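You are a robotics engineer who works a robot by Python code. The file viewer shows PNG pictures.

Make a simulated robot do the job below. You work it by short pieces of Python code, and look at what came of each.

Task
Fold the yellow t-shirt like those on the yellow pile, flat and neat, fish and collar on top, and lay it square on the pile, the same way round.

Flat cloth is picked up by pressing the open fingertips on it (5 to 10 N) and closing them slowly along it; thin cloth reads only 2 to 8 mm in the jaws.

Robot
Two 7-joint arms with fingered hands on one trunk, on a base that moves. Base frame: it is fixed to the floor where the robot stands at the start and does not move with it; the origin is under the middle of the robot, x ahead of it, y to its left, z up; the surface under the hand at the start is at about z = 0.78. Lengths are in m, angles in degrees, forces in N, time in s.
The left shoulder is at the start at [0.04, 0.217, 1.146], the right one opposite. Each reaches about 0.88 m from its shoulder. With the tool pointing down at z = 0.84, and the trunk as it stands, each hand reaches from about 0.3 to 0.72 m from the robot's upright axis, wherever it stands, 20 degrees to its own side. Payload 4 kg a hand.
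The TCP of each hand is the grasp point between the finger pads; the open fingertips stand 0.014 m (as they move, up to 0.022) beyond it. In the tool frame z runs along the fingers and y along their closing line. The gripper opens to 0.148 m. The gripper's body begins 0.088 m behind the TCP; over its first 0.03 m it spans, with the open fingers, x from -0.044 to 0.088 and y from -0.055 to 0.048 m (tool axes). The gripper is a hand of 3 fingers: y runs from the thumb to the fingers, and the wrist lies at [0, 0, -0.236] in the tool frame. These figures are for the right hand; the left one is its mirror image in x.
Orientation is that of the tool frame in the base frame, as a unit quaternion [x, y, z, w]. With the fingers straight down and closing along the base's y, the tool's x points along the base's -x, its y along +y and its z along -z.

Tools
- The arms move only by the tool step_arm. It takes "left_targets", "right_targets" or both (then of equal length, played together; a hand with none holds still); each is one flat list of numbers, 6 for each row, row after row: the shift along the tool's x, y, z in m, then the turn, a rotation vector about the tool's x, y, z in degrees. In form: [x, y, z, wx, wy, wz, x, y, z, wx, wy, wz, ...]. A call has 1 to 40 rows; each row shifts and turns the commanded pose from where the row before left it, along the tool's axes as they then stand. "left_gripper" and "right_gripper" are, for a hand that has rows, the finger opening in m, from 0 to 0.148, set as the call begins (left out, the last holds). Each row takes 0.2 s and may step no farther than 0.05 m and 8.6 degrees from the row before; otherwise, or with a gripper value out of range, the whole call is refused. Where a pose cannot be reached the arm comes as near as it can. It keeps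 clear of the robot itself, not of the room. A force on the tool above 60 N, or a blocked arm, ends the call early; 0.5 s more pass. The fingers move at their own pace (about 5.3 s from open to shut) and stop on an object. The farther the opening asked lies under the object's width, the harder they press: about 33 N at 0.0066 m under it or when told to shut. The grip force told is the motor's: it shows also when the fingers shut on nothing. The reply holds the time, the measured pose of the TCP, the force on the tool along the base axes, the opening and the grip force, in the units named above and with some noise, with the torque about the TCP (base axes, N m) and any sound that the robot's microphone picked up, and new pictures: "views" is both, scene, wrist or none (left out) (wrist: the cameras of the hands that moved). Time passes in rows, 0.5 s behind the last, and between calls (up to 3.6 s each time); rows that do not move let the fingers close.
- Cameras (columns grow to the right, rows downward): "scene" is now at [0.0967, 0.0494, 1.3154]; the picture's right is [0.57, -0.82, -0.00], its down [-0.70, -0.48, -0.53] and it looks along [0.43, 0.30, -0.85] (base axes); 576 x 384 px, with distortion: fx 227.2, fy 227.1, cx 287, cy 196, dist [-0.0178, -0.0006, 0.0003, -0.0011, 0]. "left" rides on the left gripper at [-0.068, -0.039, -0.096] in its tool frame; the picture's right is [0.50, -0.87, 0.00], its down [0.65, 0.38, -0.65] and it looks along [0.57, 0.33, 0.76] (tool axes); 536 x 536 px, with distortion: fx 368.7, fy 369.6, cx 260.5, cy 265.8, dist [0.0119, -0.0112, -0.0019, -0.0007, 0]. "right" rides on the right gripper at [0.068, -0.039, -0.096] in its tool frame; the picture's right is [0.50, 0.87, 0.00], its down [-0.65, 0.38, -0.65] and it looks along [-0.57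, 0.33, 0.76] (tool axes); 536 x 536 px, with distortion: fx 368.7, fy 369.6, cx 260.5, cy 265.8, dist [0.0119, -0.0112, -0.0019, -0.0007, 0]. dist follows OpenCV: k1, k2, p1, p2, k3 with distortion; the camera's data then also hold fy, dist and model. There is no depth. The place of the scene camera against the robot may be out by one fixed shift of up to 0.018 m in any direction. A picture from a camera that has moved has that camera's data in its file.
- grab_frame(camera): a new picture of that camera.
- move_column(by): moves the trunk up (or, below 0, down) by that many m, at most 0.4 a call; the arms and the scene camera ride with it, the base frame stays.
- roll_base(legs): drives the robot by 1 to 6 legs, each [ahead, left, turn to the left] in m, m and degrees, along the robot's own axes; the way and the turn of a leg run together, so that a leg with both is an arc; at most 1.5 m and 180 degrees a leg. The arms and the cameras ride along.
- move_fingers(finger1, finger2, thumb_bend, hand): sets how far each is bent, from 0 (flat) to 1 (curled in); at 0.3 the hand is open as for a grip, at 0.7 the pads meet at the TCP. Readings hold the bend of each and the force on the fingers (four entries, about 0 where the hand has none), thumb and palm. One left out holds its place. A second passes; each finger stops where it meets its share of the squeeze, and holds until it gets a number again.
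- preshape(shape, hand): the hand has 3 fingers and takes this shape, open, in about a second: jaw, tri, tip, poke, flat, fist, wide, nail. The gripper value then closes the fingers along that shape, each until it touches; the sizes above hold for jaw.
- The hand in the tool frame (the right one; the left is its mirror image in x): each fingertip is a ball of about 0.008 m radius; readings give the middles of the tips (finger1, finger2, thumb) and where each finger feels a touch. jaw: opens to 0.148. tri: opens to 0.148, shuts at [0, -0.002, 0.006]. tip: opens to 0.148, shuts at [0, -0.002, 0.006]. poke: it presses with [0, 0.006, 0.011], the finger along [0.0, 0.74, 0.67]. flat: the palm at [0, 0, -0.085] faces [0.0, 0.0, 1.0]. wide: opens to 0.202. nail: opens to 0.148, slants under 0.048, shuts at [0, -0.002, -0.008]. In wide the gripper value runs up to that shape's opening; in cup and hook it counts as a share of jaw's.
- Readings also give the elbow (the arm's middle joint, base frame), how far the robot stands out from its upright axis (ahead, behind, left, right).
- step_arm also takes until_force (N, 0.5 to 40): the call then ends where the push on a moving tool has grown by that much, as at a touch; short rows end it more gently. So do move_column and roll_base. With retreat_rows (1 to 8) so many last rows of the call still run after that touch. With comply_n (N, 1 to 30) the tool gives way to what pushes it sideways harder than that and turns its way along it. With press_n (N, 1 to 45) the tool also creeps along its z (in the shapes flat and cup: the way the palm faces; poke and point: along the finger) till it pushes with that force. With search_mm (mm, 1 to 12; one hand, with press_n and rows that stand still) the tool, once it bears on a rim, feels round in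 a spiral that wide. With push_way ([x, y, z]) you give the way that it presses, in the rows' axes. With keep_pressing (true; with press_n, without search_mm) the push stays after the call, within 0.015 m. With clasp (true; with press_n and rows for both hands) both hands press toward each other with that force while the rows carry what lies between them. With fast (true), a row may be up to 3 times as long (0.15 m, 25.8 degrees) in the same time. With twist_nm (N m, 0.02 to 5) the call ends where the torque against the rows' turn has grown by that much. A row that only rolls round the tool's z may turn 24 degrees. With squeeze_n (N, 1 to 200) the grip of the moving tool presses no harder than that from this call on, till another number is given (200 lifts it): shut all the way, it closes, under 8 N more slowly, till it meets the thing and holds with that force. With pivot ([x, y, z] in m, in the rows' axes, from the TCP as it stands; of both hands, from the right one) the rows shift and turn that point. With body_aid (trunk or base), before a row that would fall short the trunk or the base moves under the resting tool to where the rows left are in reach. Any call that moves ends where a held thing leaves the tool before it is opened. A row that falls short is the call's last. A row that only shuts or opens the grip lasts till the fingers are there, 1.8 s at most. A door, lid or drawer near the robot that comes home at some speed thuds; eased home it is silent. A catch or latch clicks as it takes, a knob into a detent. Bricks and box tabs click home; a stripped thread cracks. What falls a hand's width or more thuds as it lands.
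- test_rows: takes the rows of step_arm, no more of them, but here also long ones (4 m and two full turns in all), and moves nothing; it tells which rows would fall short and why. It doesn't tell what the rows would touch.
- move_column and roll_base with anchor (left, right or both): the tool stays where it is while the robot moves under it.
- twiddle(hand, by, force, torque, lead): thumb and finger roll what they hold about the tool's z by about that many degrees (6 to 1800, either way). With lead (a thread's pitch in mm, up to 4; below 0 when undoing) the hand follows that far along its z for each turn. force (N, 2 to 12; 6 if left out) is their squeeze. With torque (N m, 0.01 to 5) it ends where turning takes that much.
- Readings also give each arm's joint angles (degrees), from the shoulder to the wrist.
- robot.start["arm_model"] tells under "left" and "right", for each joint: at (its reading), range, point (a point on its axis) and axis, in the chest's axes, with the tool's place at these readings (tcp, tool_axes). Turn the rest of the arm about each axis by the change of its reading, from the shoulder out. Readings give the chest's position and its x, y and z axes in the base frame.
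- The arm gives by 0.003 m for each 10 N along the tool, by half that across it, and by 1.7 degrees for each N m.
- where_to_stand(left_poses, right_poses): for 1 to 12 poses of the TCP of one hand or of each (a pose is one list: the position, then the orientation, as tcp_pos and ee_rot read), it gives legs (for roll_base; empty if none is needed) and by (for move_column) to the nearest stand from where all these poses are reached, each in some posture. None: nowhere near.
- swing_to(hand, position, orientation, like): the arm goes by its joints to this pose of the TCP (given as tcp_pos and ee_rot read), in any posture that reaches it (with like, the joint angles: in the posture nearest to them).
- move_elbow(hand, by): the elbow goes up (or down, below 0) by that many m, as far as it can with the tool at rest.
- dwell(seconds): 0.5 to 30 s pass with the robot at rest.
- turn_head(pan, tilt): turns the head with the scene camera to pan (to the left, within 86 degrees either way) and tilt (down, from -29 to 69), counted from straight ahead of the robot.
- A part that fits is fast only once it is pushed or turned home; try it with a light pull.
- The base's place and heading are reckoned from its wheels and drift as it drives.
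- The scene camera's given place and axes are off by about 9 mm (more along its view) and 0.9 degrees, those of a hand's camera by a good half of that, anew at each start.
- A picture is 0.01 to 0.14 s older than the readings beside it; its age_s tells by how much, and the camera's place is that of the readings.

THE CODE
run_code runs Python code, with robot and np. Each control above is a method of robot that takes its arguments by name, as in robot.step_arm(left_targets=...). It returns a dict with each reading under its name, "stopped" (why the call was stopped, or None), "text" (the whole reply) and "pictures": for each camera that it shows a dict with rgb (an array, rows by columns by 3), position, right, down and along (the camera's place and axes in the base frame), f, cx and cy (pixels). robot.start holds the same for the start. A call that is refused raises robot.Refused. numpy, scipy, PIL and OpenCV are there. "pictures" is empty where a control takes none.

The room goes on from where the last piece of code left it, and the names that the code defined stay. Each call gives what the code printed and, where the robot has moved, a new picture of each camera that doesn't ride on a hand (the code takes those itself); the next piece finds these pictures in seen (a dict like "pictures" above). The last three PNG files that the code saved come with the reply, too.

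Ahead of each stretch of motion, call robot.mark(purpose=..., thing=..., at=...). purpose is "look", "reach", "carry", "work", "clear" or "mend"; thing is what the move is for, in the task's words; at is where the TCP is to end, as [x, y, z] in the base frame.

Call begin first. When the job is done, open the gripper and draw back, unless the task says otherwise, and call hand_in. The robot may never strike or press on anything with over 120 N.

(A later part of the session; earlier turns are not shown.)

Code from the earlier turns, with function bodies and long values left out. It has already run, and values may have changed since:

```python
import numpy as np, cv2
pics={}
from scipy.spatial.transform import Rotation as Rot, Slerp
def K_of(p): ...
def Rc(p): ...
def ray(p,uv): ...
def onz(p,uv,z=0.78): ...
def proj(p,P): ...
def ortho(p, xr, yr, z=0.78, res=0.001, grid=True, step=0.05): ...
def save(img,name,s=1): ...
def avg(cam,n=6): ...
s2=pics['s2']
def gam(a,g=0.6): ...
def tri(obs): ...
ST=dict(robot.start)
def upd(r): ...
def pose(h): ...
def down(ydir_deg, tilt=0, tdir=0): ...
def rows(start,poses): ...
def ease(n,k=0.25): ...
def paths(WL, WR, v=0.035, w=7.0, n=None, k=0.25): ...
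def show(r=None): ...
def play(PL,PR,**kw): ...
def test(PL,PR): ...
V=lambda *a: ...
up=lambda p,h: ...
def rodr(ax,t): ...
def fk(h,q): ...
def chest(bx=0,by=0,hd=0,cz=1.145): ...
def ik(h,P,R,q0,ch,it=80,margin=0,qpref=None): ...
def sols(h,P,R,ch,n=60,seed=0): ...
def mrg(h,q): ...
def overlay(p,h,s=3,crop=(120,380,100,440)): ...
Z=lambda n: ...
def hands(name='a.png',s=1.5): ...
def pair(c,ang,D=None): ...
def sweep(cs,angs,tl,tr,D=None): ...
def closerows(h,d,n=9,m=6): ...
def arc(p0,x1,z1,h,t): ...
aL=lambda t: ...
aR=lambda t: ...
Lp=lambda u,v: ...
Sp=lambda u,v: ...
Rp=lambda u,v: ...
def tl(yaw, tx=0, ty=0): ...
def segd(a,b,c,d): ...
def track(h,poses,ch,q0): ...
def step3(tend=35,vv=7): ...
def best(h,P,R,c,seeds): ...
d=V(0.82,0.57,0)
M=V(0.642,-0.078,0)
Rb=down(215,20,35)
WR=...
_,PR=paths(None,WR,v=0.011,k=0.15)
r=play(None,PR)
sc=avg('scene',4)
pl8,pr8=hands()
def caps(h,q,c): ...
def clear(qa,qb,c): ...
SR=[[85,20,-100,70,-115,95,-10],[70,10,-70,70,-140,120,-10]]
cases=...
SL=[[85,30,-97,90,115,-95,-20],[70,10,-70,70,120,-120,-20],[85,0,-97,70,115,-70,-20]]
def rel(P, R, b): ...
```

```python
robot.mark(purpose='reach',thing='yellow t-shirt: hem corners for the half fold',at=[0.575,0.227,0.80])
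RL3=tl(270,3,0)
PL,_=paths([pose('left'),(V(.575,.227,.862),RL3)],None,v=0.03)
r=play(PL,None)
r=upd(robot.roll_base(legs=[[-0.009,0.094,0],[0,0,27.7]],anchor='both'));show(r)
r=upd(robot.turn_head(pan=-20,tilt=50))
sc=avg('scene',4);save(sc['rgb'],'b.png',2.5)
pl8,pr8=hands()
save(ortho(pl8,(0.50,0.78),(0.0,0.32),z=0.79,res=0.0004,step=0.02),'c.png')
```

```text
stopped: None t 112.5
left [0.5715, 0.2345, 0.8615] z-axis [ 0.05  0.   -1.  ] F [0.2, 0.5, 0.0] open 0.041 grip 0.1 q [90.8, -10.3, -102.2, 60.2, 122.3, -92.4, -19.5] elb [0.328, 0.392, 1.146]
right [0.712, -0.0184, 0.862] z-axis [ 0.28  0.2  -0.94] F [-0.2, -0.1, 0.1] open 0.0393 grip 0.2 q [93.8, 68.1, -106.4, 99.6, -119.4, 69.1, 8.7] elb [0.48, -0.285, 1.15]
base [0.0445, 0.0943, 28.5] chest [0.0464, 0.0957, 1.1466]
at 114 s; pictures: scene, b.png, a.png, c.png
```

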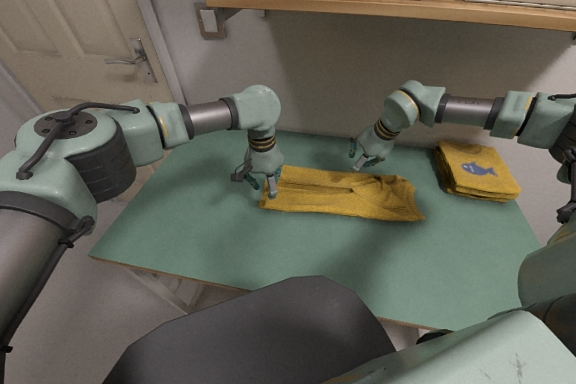

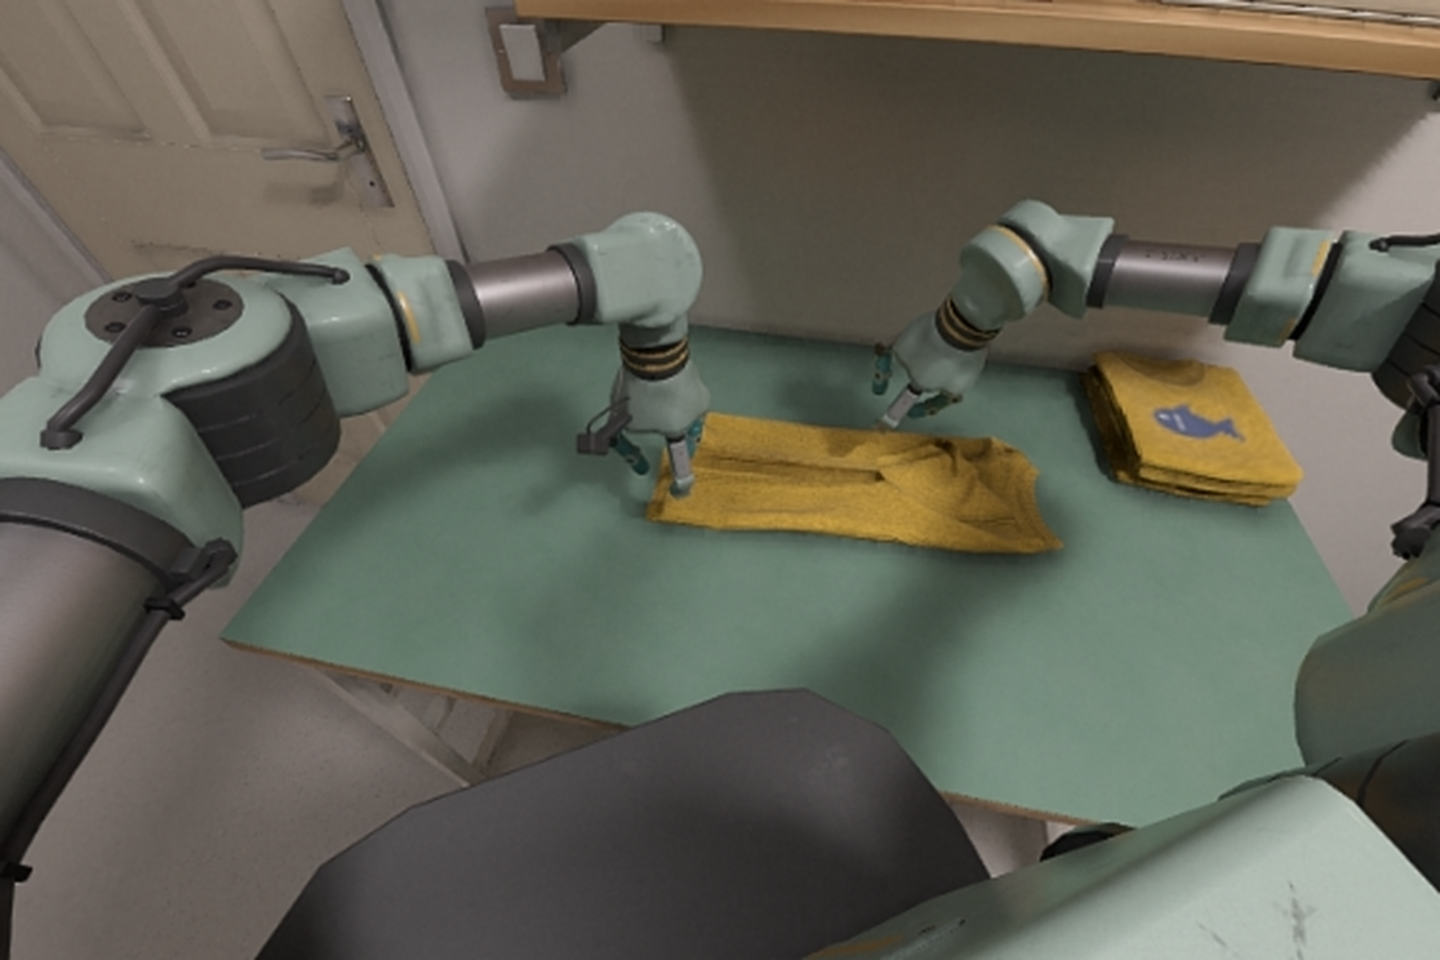

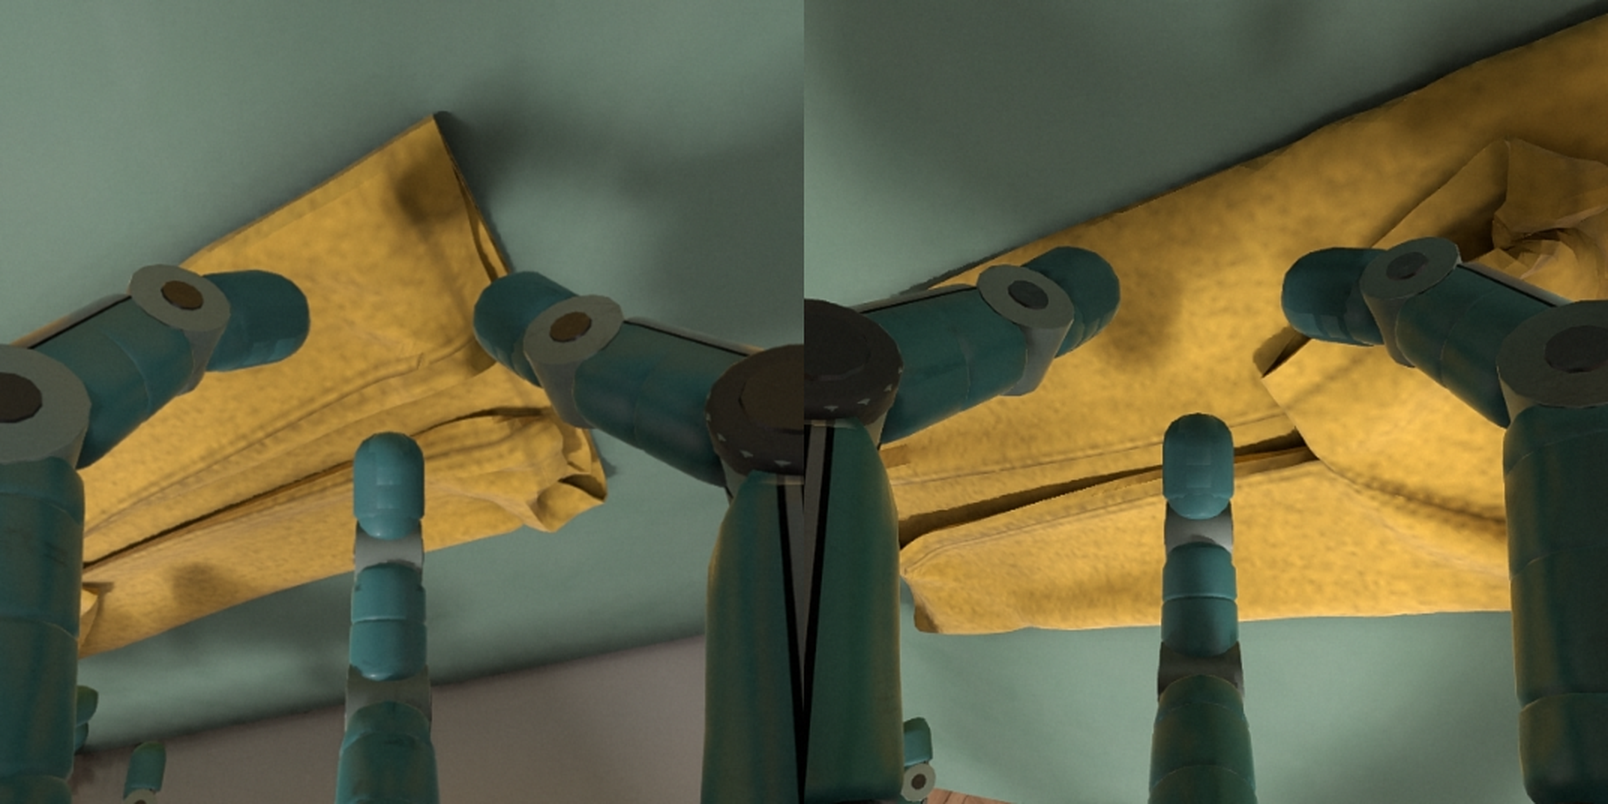

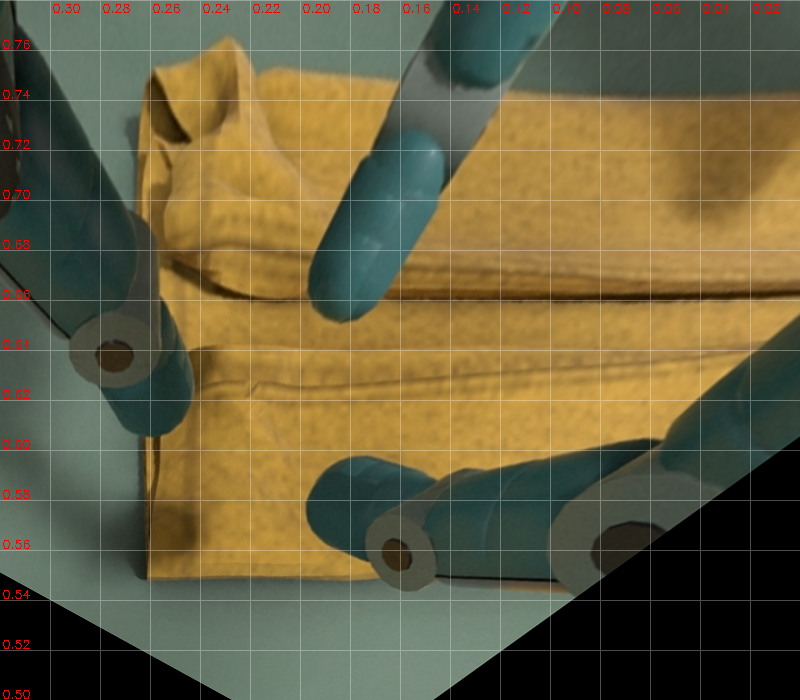

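```python
pics['s11']=sc
print('shelf corner',tri([(sc,np.array([521,17])/2.5),(s2,np.array([421,313])/2.5)]))
RL3=tl(270,1,0)
PL,_=paths([pose('left'),(V(.577,.229,.806),RL3)],None,n=4)
r=play(PL,None)
r=upd(robot.step_arm(left_targets=Z(5),press_n=7));show(r)
r=upd(robot.step_arm(left_targets=closerows('left',V(0.012,-0.010,0)),press_n=7,left_gripper=0.0));show(r)
print(ST['left_fingertips'])
pl8=avg('left',3);save(pl8['rgb'],'a.png',1.6)
```

```text
shelf corner (array([0.69060088, 0.35427236, 1.23241765]), [array([-0.4, -1.1]), array([0.3, 0.7])])
stopped: None t 116.8
left [0.5775, 0.229, 0.7972] z-axis [ 0.02 -0.   -1.  ] F [0.2, -0.2, 7.0] open 0.0413 grip 0.1 q [82.6, -14.5, -102.6, 49.2, 117.6, -90.6, -27.2] elb [0.33, 0.364, 1.097]
right [0.7118, -0.0186, 0.8622] z-axis [ 0.28  0.2  -0.94] F [0.0, 0.1, -0.2] open 0.0393 grip 0.1 q [93.8, 68.1, -106.5, 99.5, -119.4, 69.1, 8.7] elb [0.48, -0.285, 1.15]
base [0.0445, 0.0943, 28.5] chest [0.0458, 0.0955, 1.1467]
   left_mean force : [0.3, 0.14, 2.74]
   right_mean force : [-0.24, 0.1, -0.13]
   left joints allow a turn about the tool's z of : [140.0, -210.0]
stopped: None t 119.2
left [0.5899, 0.2198, 0.7976] z-axis [ 0.02  0.   -1.  ] F [-0.7, 2.1, 6.0] open 0.0031 grip 33.7 q [81.6, -18.9, -101.6, 40.5, 118.1, -92.1, -30.9] elb [0.333, 0.336, 1.092]
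right [0.7117, -0.0184, 0.8622] z-axis [ 0.28  0.2  -0.94] F [-0.3, 0.3, 0.0] open 0.0393 grip 0.0 q [93.8, 68.1, -106.5, 99.5, -119.3, 69.1, 8.7] elb [0.48, -0.285, 1.15]
base [0.0445, 0.0943, 28.5] chest [0.0457, 0.0957, 1.1467]
   left_mean force : [-1.08, 1.93, 7.57]
   right_mean force : [-0.25, 0.2, -0.16]
   left joints allow a turn about the tool's z of : [140.0, -210.0]
[[-0.0093, 0.0055, 0.0065], [0.0079, 0.0063, 0.005], [-0.0005, -0.0077, 0.0064]]
at 119 s; pictures: scene, a.png
```

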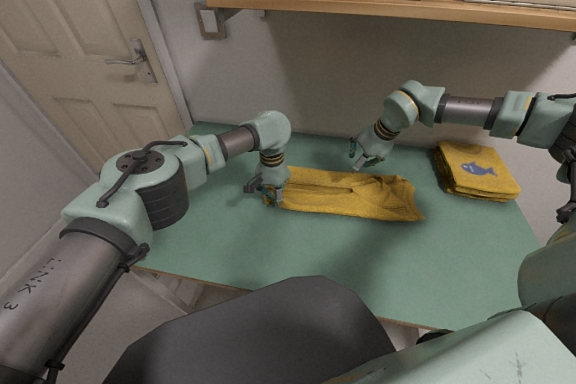

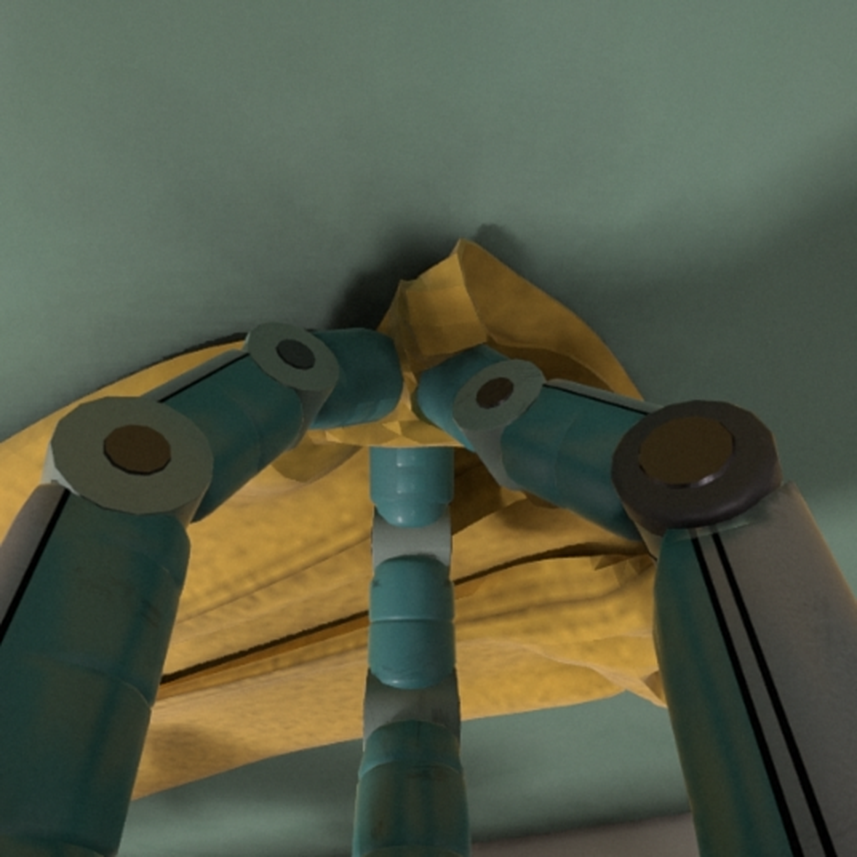

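```python
RR3=tl(270,1,0)
WL=[pose('left'),(V(.589,.219,.808),tl(270,16,0)),(V(.588,.218,.811),tl(270,28,0))]
WR=[pose('right'),(V(.716,.11,.866),tl(245,8,10)),(V(.720,.228,.858),RR3)]
PL,PR=paths(WL,WR,v=0.035);test(PL,PR)
r=play(PL,PR);show(r)
sc=avg('scene',4);save(sc['rgb'][60:260,150:450],'b.png',4.5)
pl8,pr8=hands()
save(ortho(pr8,(0.54,0.80),(0.04,0.32),z=0.79,res=0.0004,step=0.02),'c.png')
```

```text
every row is in reach
stopped: None t 122.7
left [0.5857, 0.2191, 0.8089] z-axis [ 0.47 -0.   -0.88] F [0.2, -0.6, 0.5] open 0.0031 grip 32.9 q [86.1, -4.0, -109.4, 83.9, 78.6, -69.4, 2.0] elb [0.315, 0.431, 1.114]
right [0.7198, 0.2294, 0.858] z-axis [ 0.02 -0.   -1.  ] F [0.1, -0.1, -0.7] open 0.0393 grip 0.0 q [92.9, 18.2, -111.9, 48.1, -101.4, 90.1, -60.1] elb [0.534, 0.018, 1.155]
base [0.0445, 0.0943, 28.5] chest [0.0466, 0.0978, 1.1478]
   left joints allow a turn about the tool's z of : [170.0, -180.0]
   right joints allow a turn about the tool's z of : [240.0, -110.0]
at 123 s; pictures: scene, b.png, a.png, c.png
```

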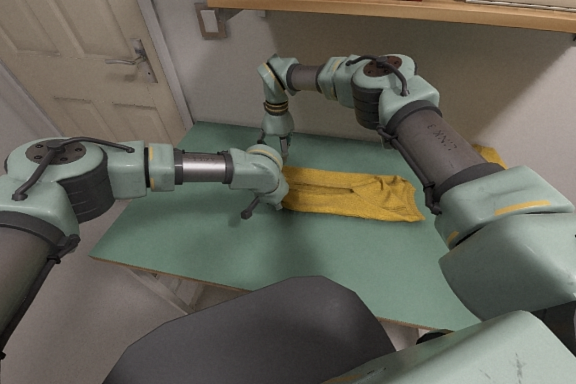

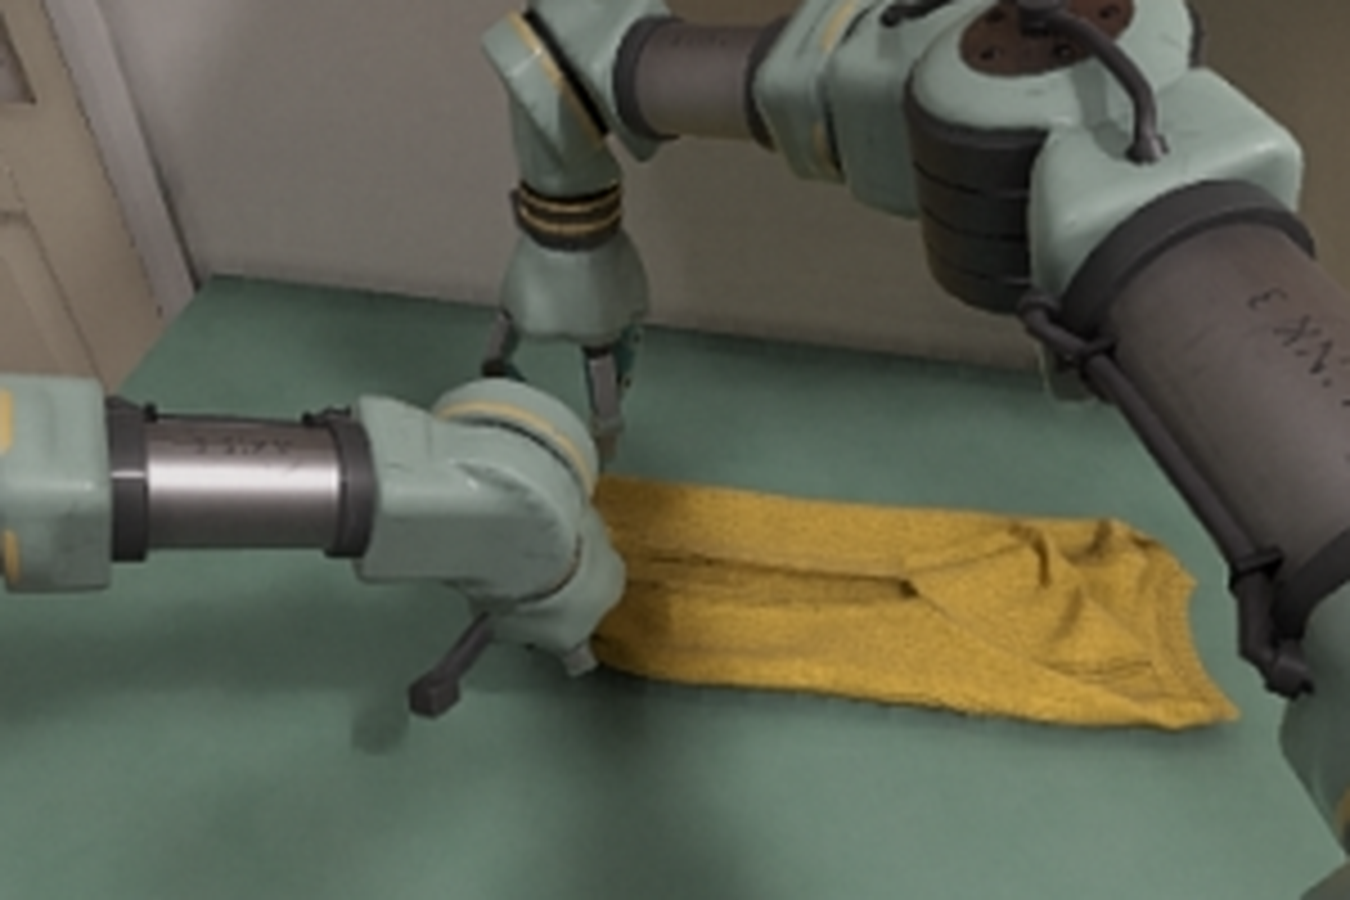

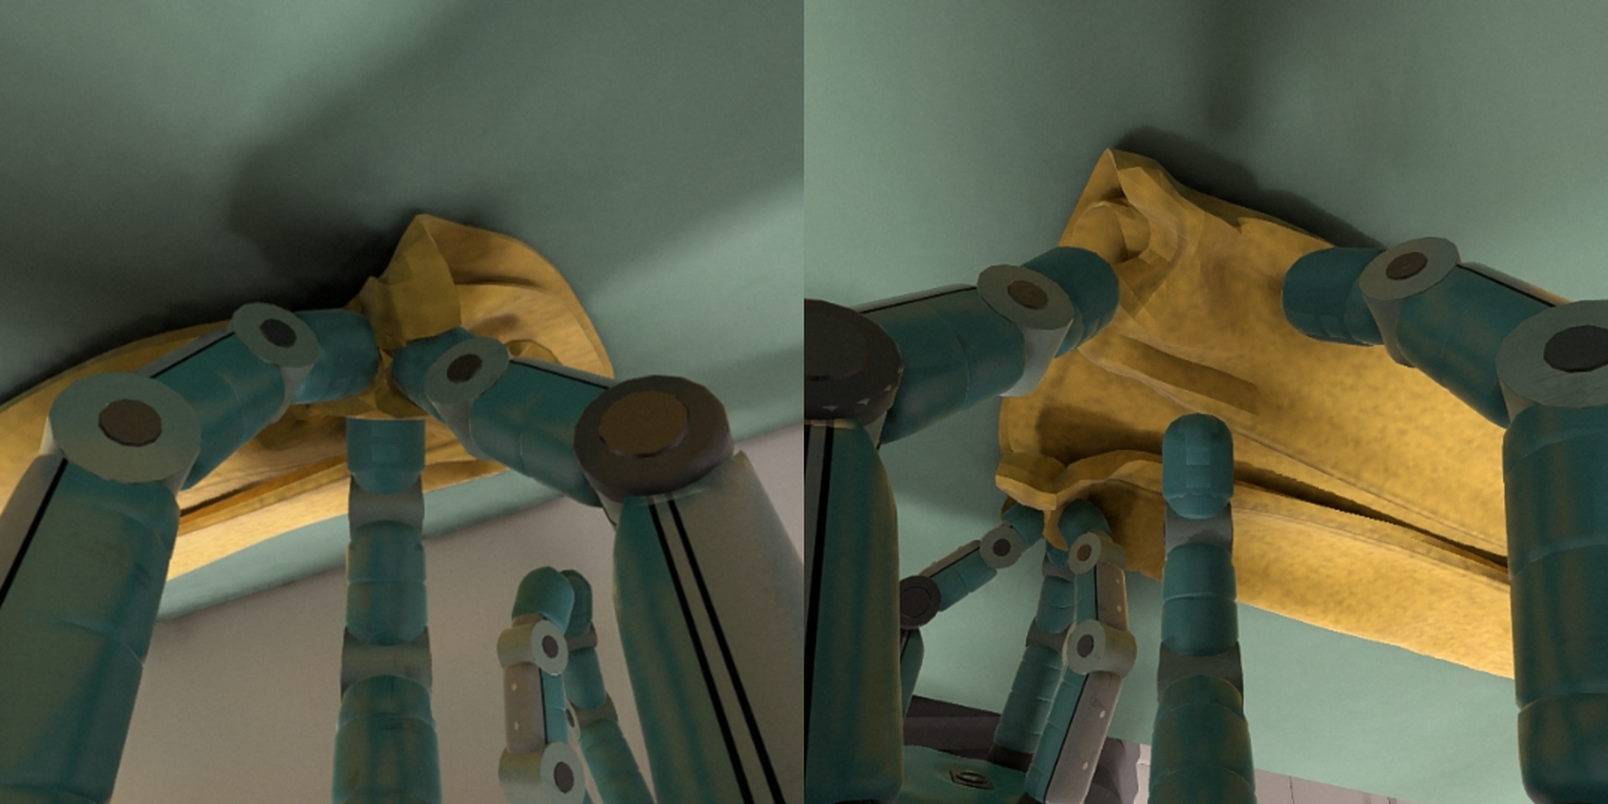

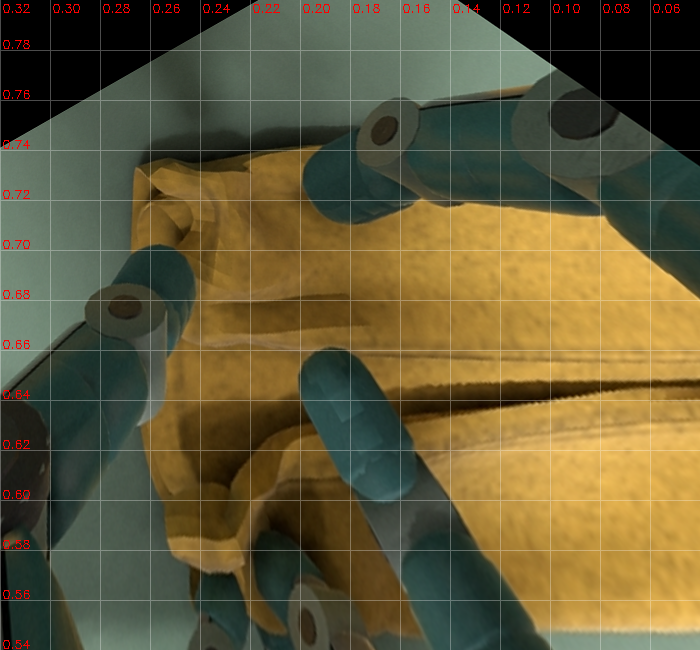

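```python
_,PR=paths(None,[pose('right'),(V(.715,.231,.807),RR3)],n=4)
r=play(None,PR)
r=upd(robot.step_arm(right_targets=Z(6),press_n=7));show(r)
r=upd(robot.step_arm(right_targets=closerows('right',V(-0.006,-0.010,0)),press_n=7,right_gripper=0.0));show(r)
print(ST['right_fingertips'])
pl8,pr8=hands()
```

```text
stopped: None t 125.9
left [0.5853, 0.2192, 0.8092] z-axis [ 0.47 -0.   -0.88] F [0.3, -0.8, 1.0] open 0.0031 grip 33.4 q [86.0, -4.1, -109.4, 83.6, 78.6, -69.3, 1.8] elb [0.315, 0.43, 1.113]
right [0.7139, 0.2315, 0.7958] z-axis [ 0.01  0.   -1.  ] F [-1.2, -0.2, 8.6] open 0.0417 grip 0.0 q [86.2, 16.3, -111.2, 43.9, -101.5, 84.8, -59.8] elb [0.529, 0.03, 1.114]
base [0.0445, 0.0943, 28.5] chest [0.0452, 0.0974, 1.1478]
   left_mean force : [0.09, -0.83, 0.6]
   right_mean force : [-0.33, -0.14, 3.44]
   right joints allow a turn about the tool's z of : [240.0, -110.0]
stopped: None t 128.2
left [0.5855, 0.2192, 0.8092] z-axis [ 0.47 -0.   -0.88] F [0.1, -0.6, 0.7] open 0.0031 grip 33.1 q [86.0, -4.1, -109.4, 83.8, 78.6, -69.4, 1.9] elb [0.315, 0.43, 1.114]
right [0.7092, 0.222, 0.7952] z-axis [ 0.02  0.   -1.  ] F [1.0, 2.0, 6.3] open 0.0041 grip 32.9 q [86.9, 19.4, -111.3, 50.3, -102.7, 83.1, -55.8] elb [0.534, 0.01, 1.119]
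base [0.0445, 0.0943, 28.5] chest [0.0457, 0.0977, 1.1478]
   left_mean force : [0.06, -0.89, 0.66]
   right_mean force : [1.47, 2.53, 6.67]
   right joints allow a turn about the tool's z of : [230.0, -110.0]
[[0.0049, 0.0073, 0.0072], [-0.01, 0.0061, 0.0005], [-0.0003, -0.0065, 0.0059]]
at 128 s; pictures: scene, a.png
```

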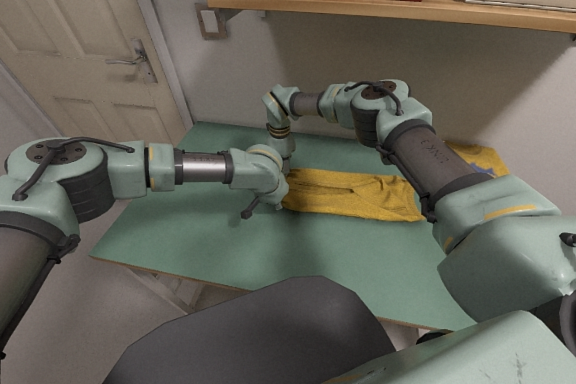

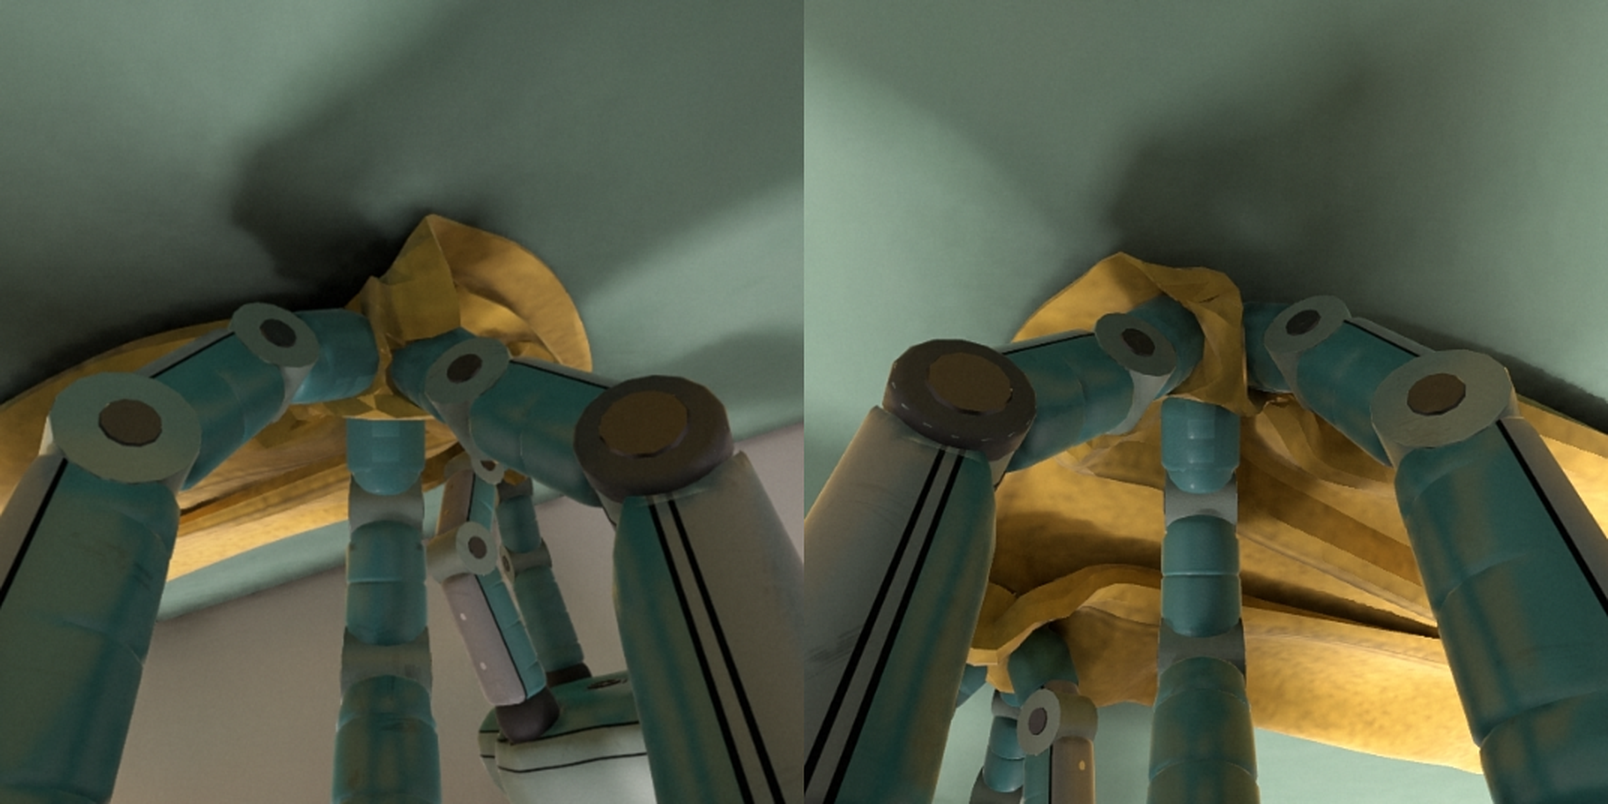

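```python
robot.mark(purpose='work',thing='yellow t-shirt: fold the hem half over to the collar',at=[0.71,-0.16,0.825])
WL=[pose('left'),(V(.587,.203,.842),tl(270,29,0)),(V(.591,.165,.905),tl(270,30,0))]
WR=[pose('right'),(V(.711,.204,.838),tl(270,2,12)),(V(.715,.166,.905),tl(270,4,32))]
PL,PR=paths(WL,WR,v=0.02,w=4);test(PL,PR)
r=play(PL,PR);show(r)
sc=avg('scene',4);save(sc['rgb'][0:260,150:450],'b.png',4)
pl8,pr8=hands()
```

```text
every row is in reach
stopped: None t 131.0
left [0.5911, 0.1644, 0.9046] z-axis [ 0.5  -0.   -0.86] F [0.2, -0.5, 0.7] open 0.0031 grip 32.6 q [96.0, -9.6, -104.3, 85.7, 88.3, -76.3, 6.9] elb [0.326, 0.396, 1.178]
right [0.7142, 0.1652, 0.902] z-axis [ 0.05  0.53 -0.85] F [0.4, -0.2, -0.1] open 0.0037 grip 33.1 q [87.4, 50.4, -93.7, 81.2, -93.0, 64.7, -53.5] elb [0.529, -0.183, 1.135]
base [0.0445, 0.0943, 28.5] chest [0.0467, 0.0964, 1.1477]
   left joints allow a turn about the tool's z of : [170.0, -160.0]
   right joints allow a turn about the tool's z of : [220.0, -110.0]
at 131 s; pictures: scene, b.png, a.png
```

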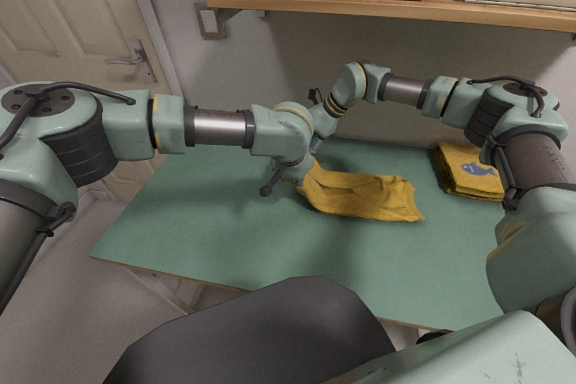

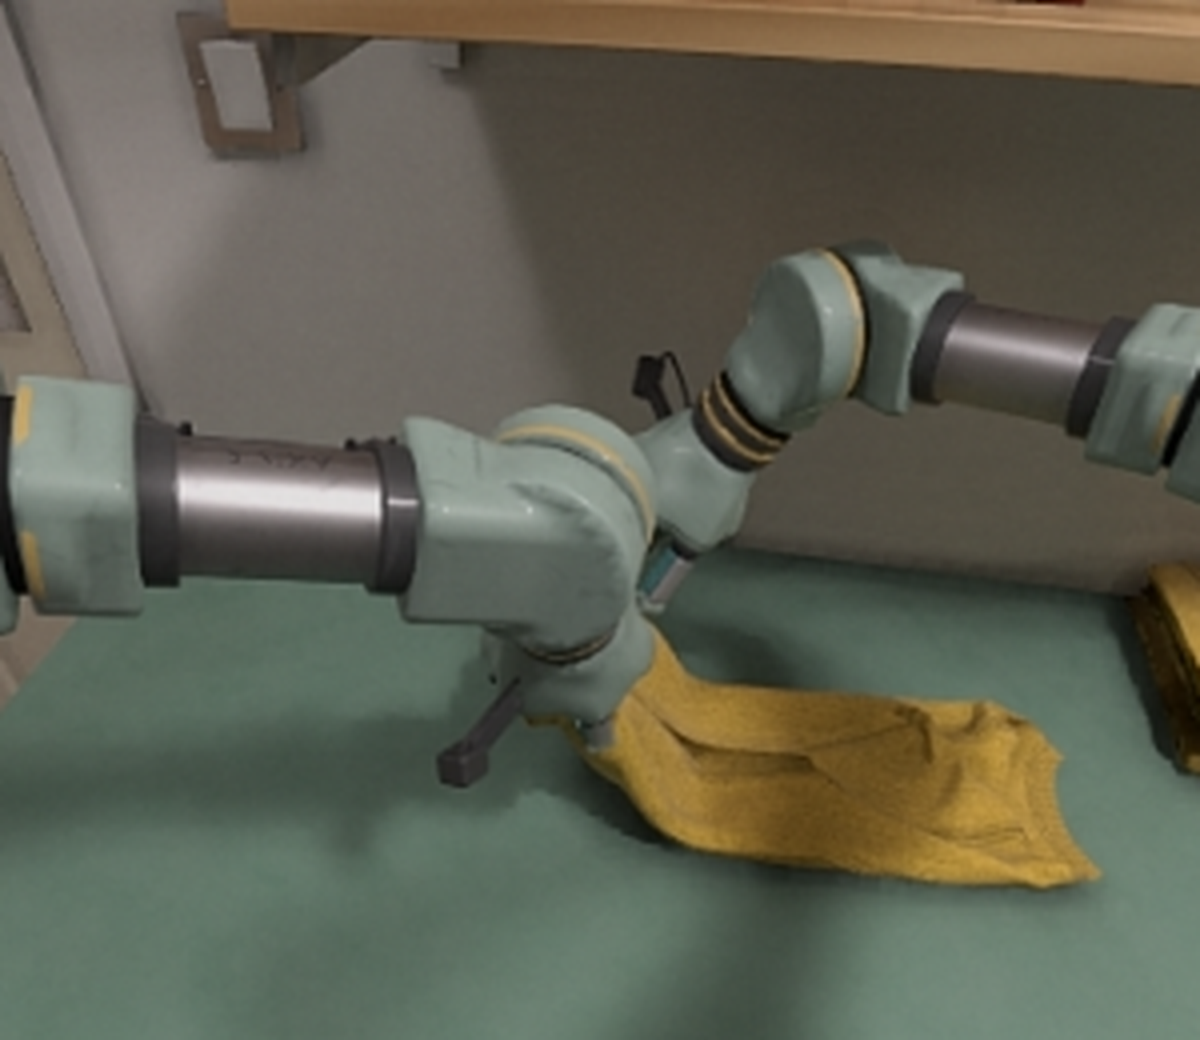

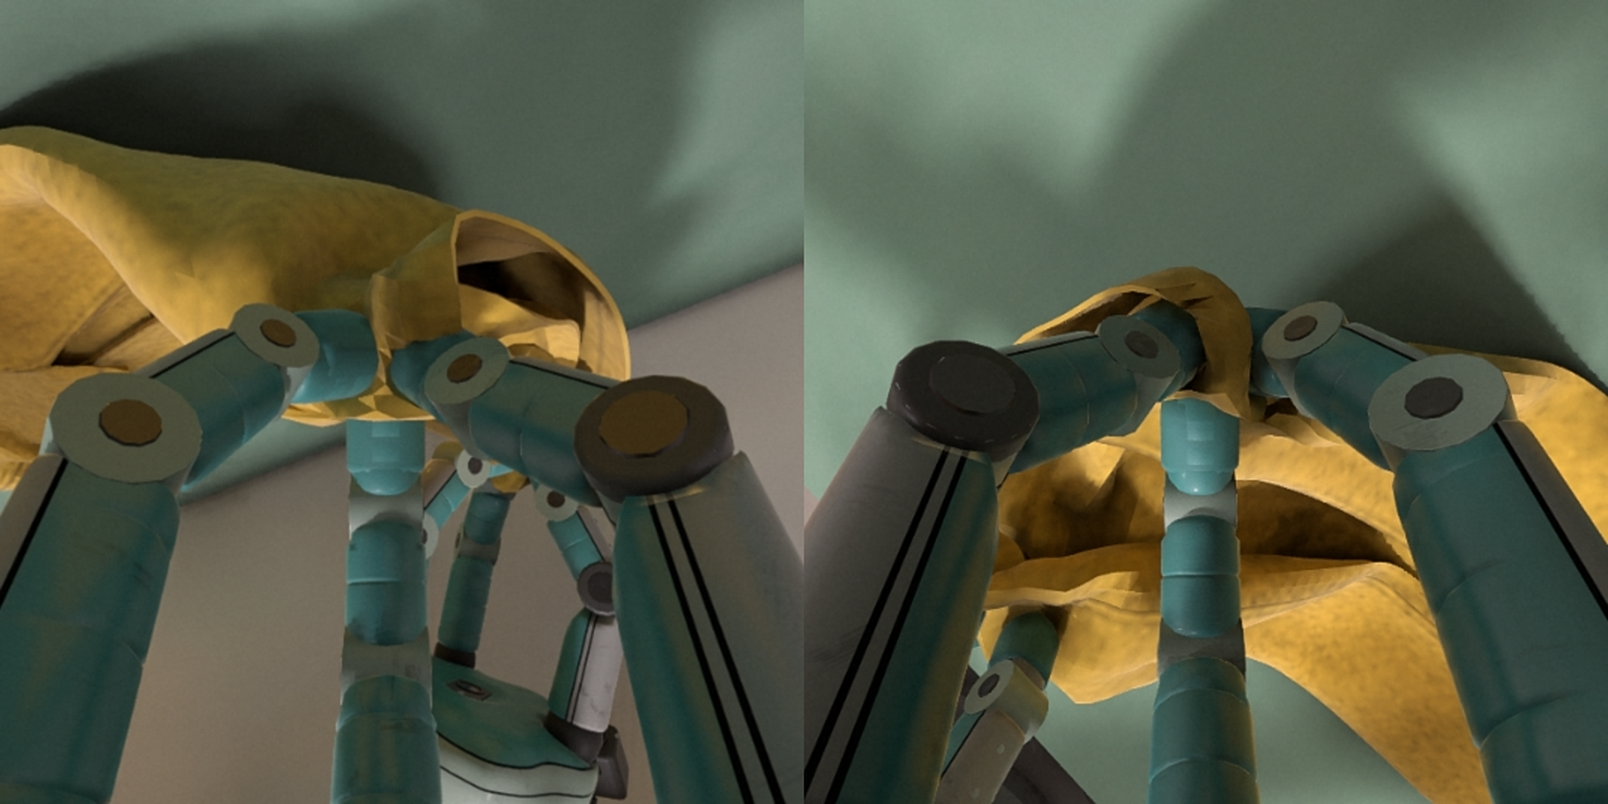

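```python
def leg(dx,dy):
    hd=np.radians(ST['robot x, y, heading'][2]);return [float(dx*np.cos(hd)+dy*np.sin(hd)),float(-dx*np.sin(hd)+dy*np.cos(hd)),0.0]
r=upd(robot.roll_base(legs=[leg(-0.012,-0.24)]));show(r)
sc=avg('scene',4);save(sc['rgb'][40:300,100:480],'b.png',3.5)
pl8,pr8=hands()
```

```text
stopped: None t 133.8
left [0.5803, -0.075, 0.9042] z-axis [ 0.5   0.   -0.87] F [0.3, -0.5, 0.5] open 0.0029 grip 33.0 q [96.0, -9.6, -104.3, 85.5, 88.5, -76.4, 6.7] elb [0.314, 0.154, 1.178]
right [0.7029, -0.0751, 0.9015] z-axis [ 0.05  0.53 -0.85] F [0.4, 0.3, -0.4] open 0.0037 grip 33.6 q [87.4, 50.4, -93.7, 81.3, -93.0, 64.7, -53.5] elb [0.519, -0.424, 1.135]
base [0.027, -0.1477, 29.0] chest [0.0359, -0.1452, 1.1478]
at 135 s; pictures: scene, b.png, a.png
```

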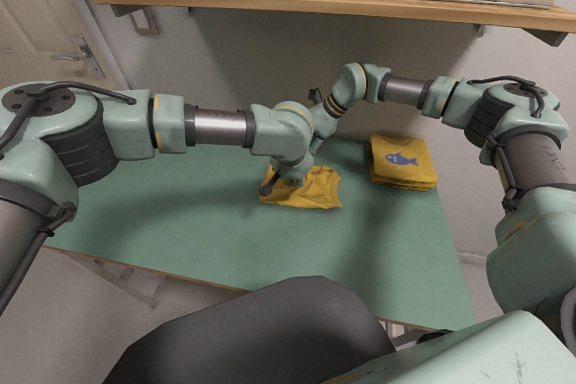

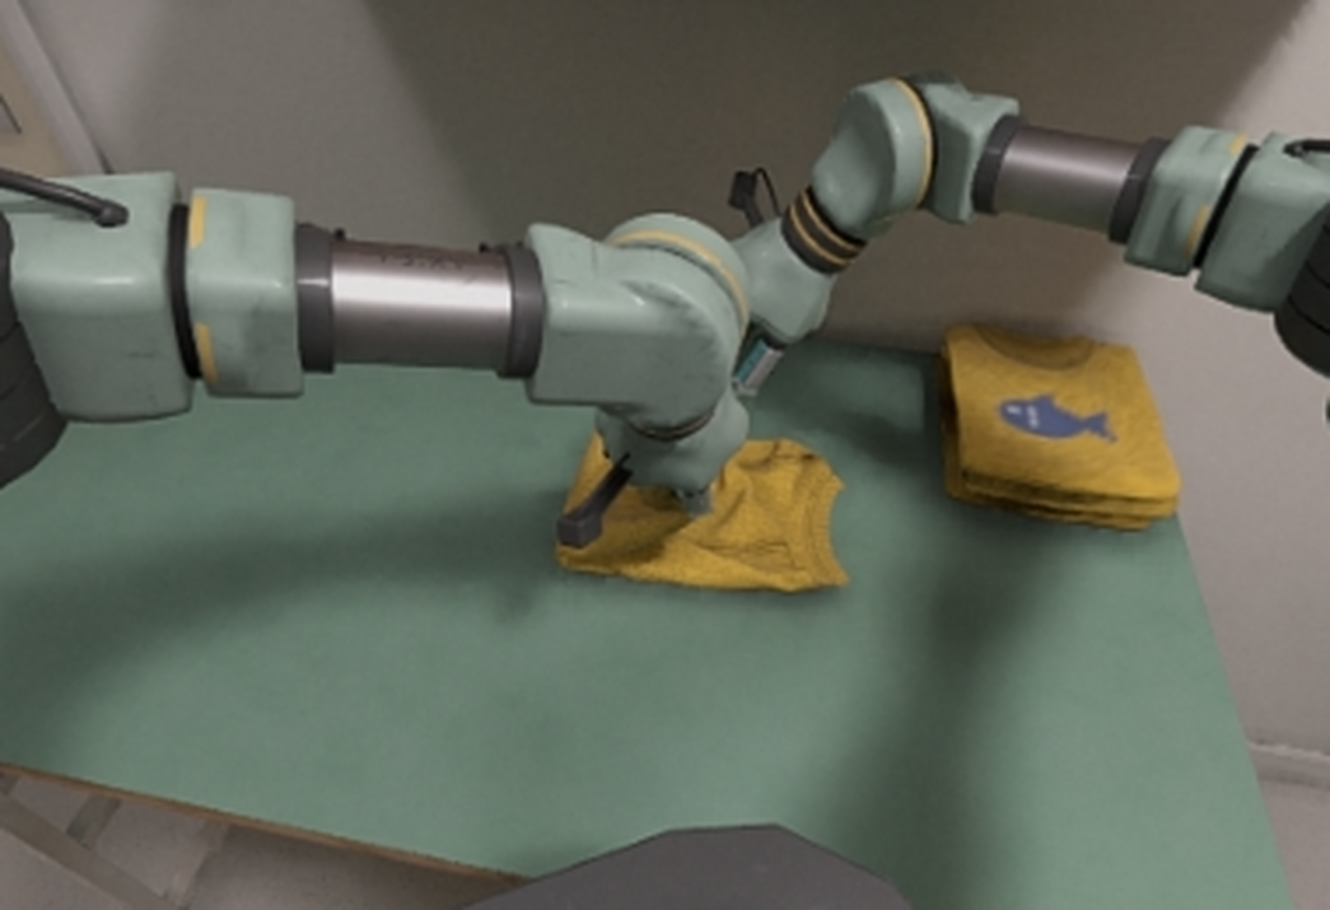

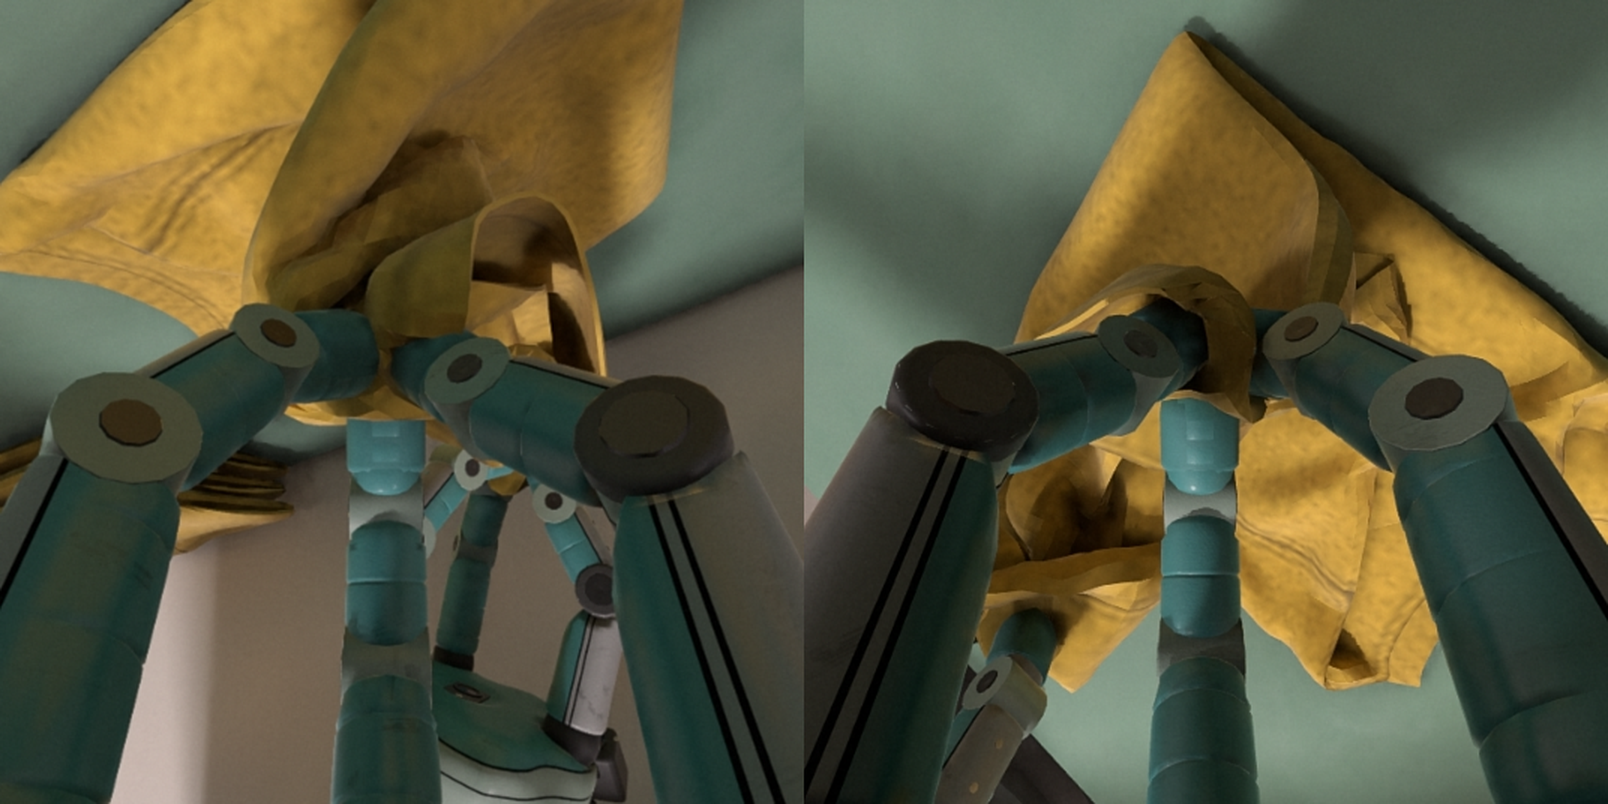

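```python
pics['s12']=sc;pics['l12']=pl8;pics['r12']=pr8
print('far fold corner',onz(pr8,[[(1187-804)/1.5,33/1.5]],0.788),'near',onz(sc,np.array([[557,560],[848,580],[843,488],[795,590]])/3.5+[100,40],0.79))
save(ortho(sc,(0.48,0.98),(-0.58,0.1),z=0.79,res=0.0005,step=0.02),'a.png')
s11=pics['s11']
save(np.vstack([cv2.resize(s11['rgb'][130:215,420:530],None,fx=8,fy=8,interpolation=cv2.INTER_CUBIC),cv2.resize(sc['rgb'][120:205,350:460],None,fx=8,fy=8,interpolation=cv2.INTER_CUBIC)]),'b.png')
save(pl8['rgb'][280:390,0:220],'c.png',6)
```

```text
far fold corner [[0.74725729 0.02577342 0.788     ]] near [[ 0.56539161  0.02840923  0.79      ]
 [ 0.58175356 -0.22238309  0.79      ]
 [ 0.69125799 -0.21790394  0.79      ]
 [ 0.56419182 -0.17795544  0.79      ]]
at 135 s; pictures: a.png, b.png, c.png
```

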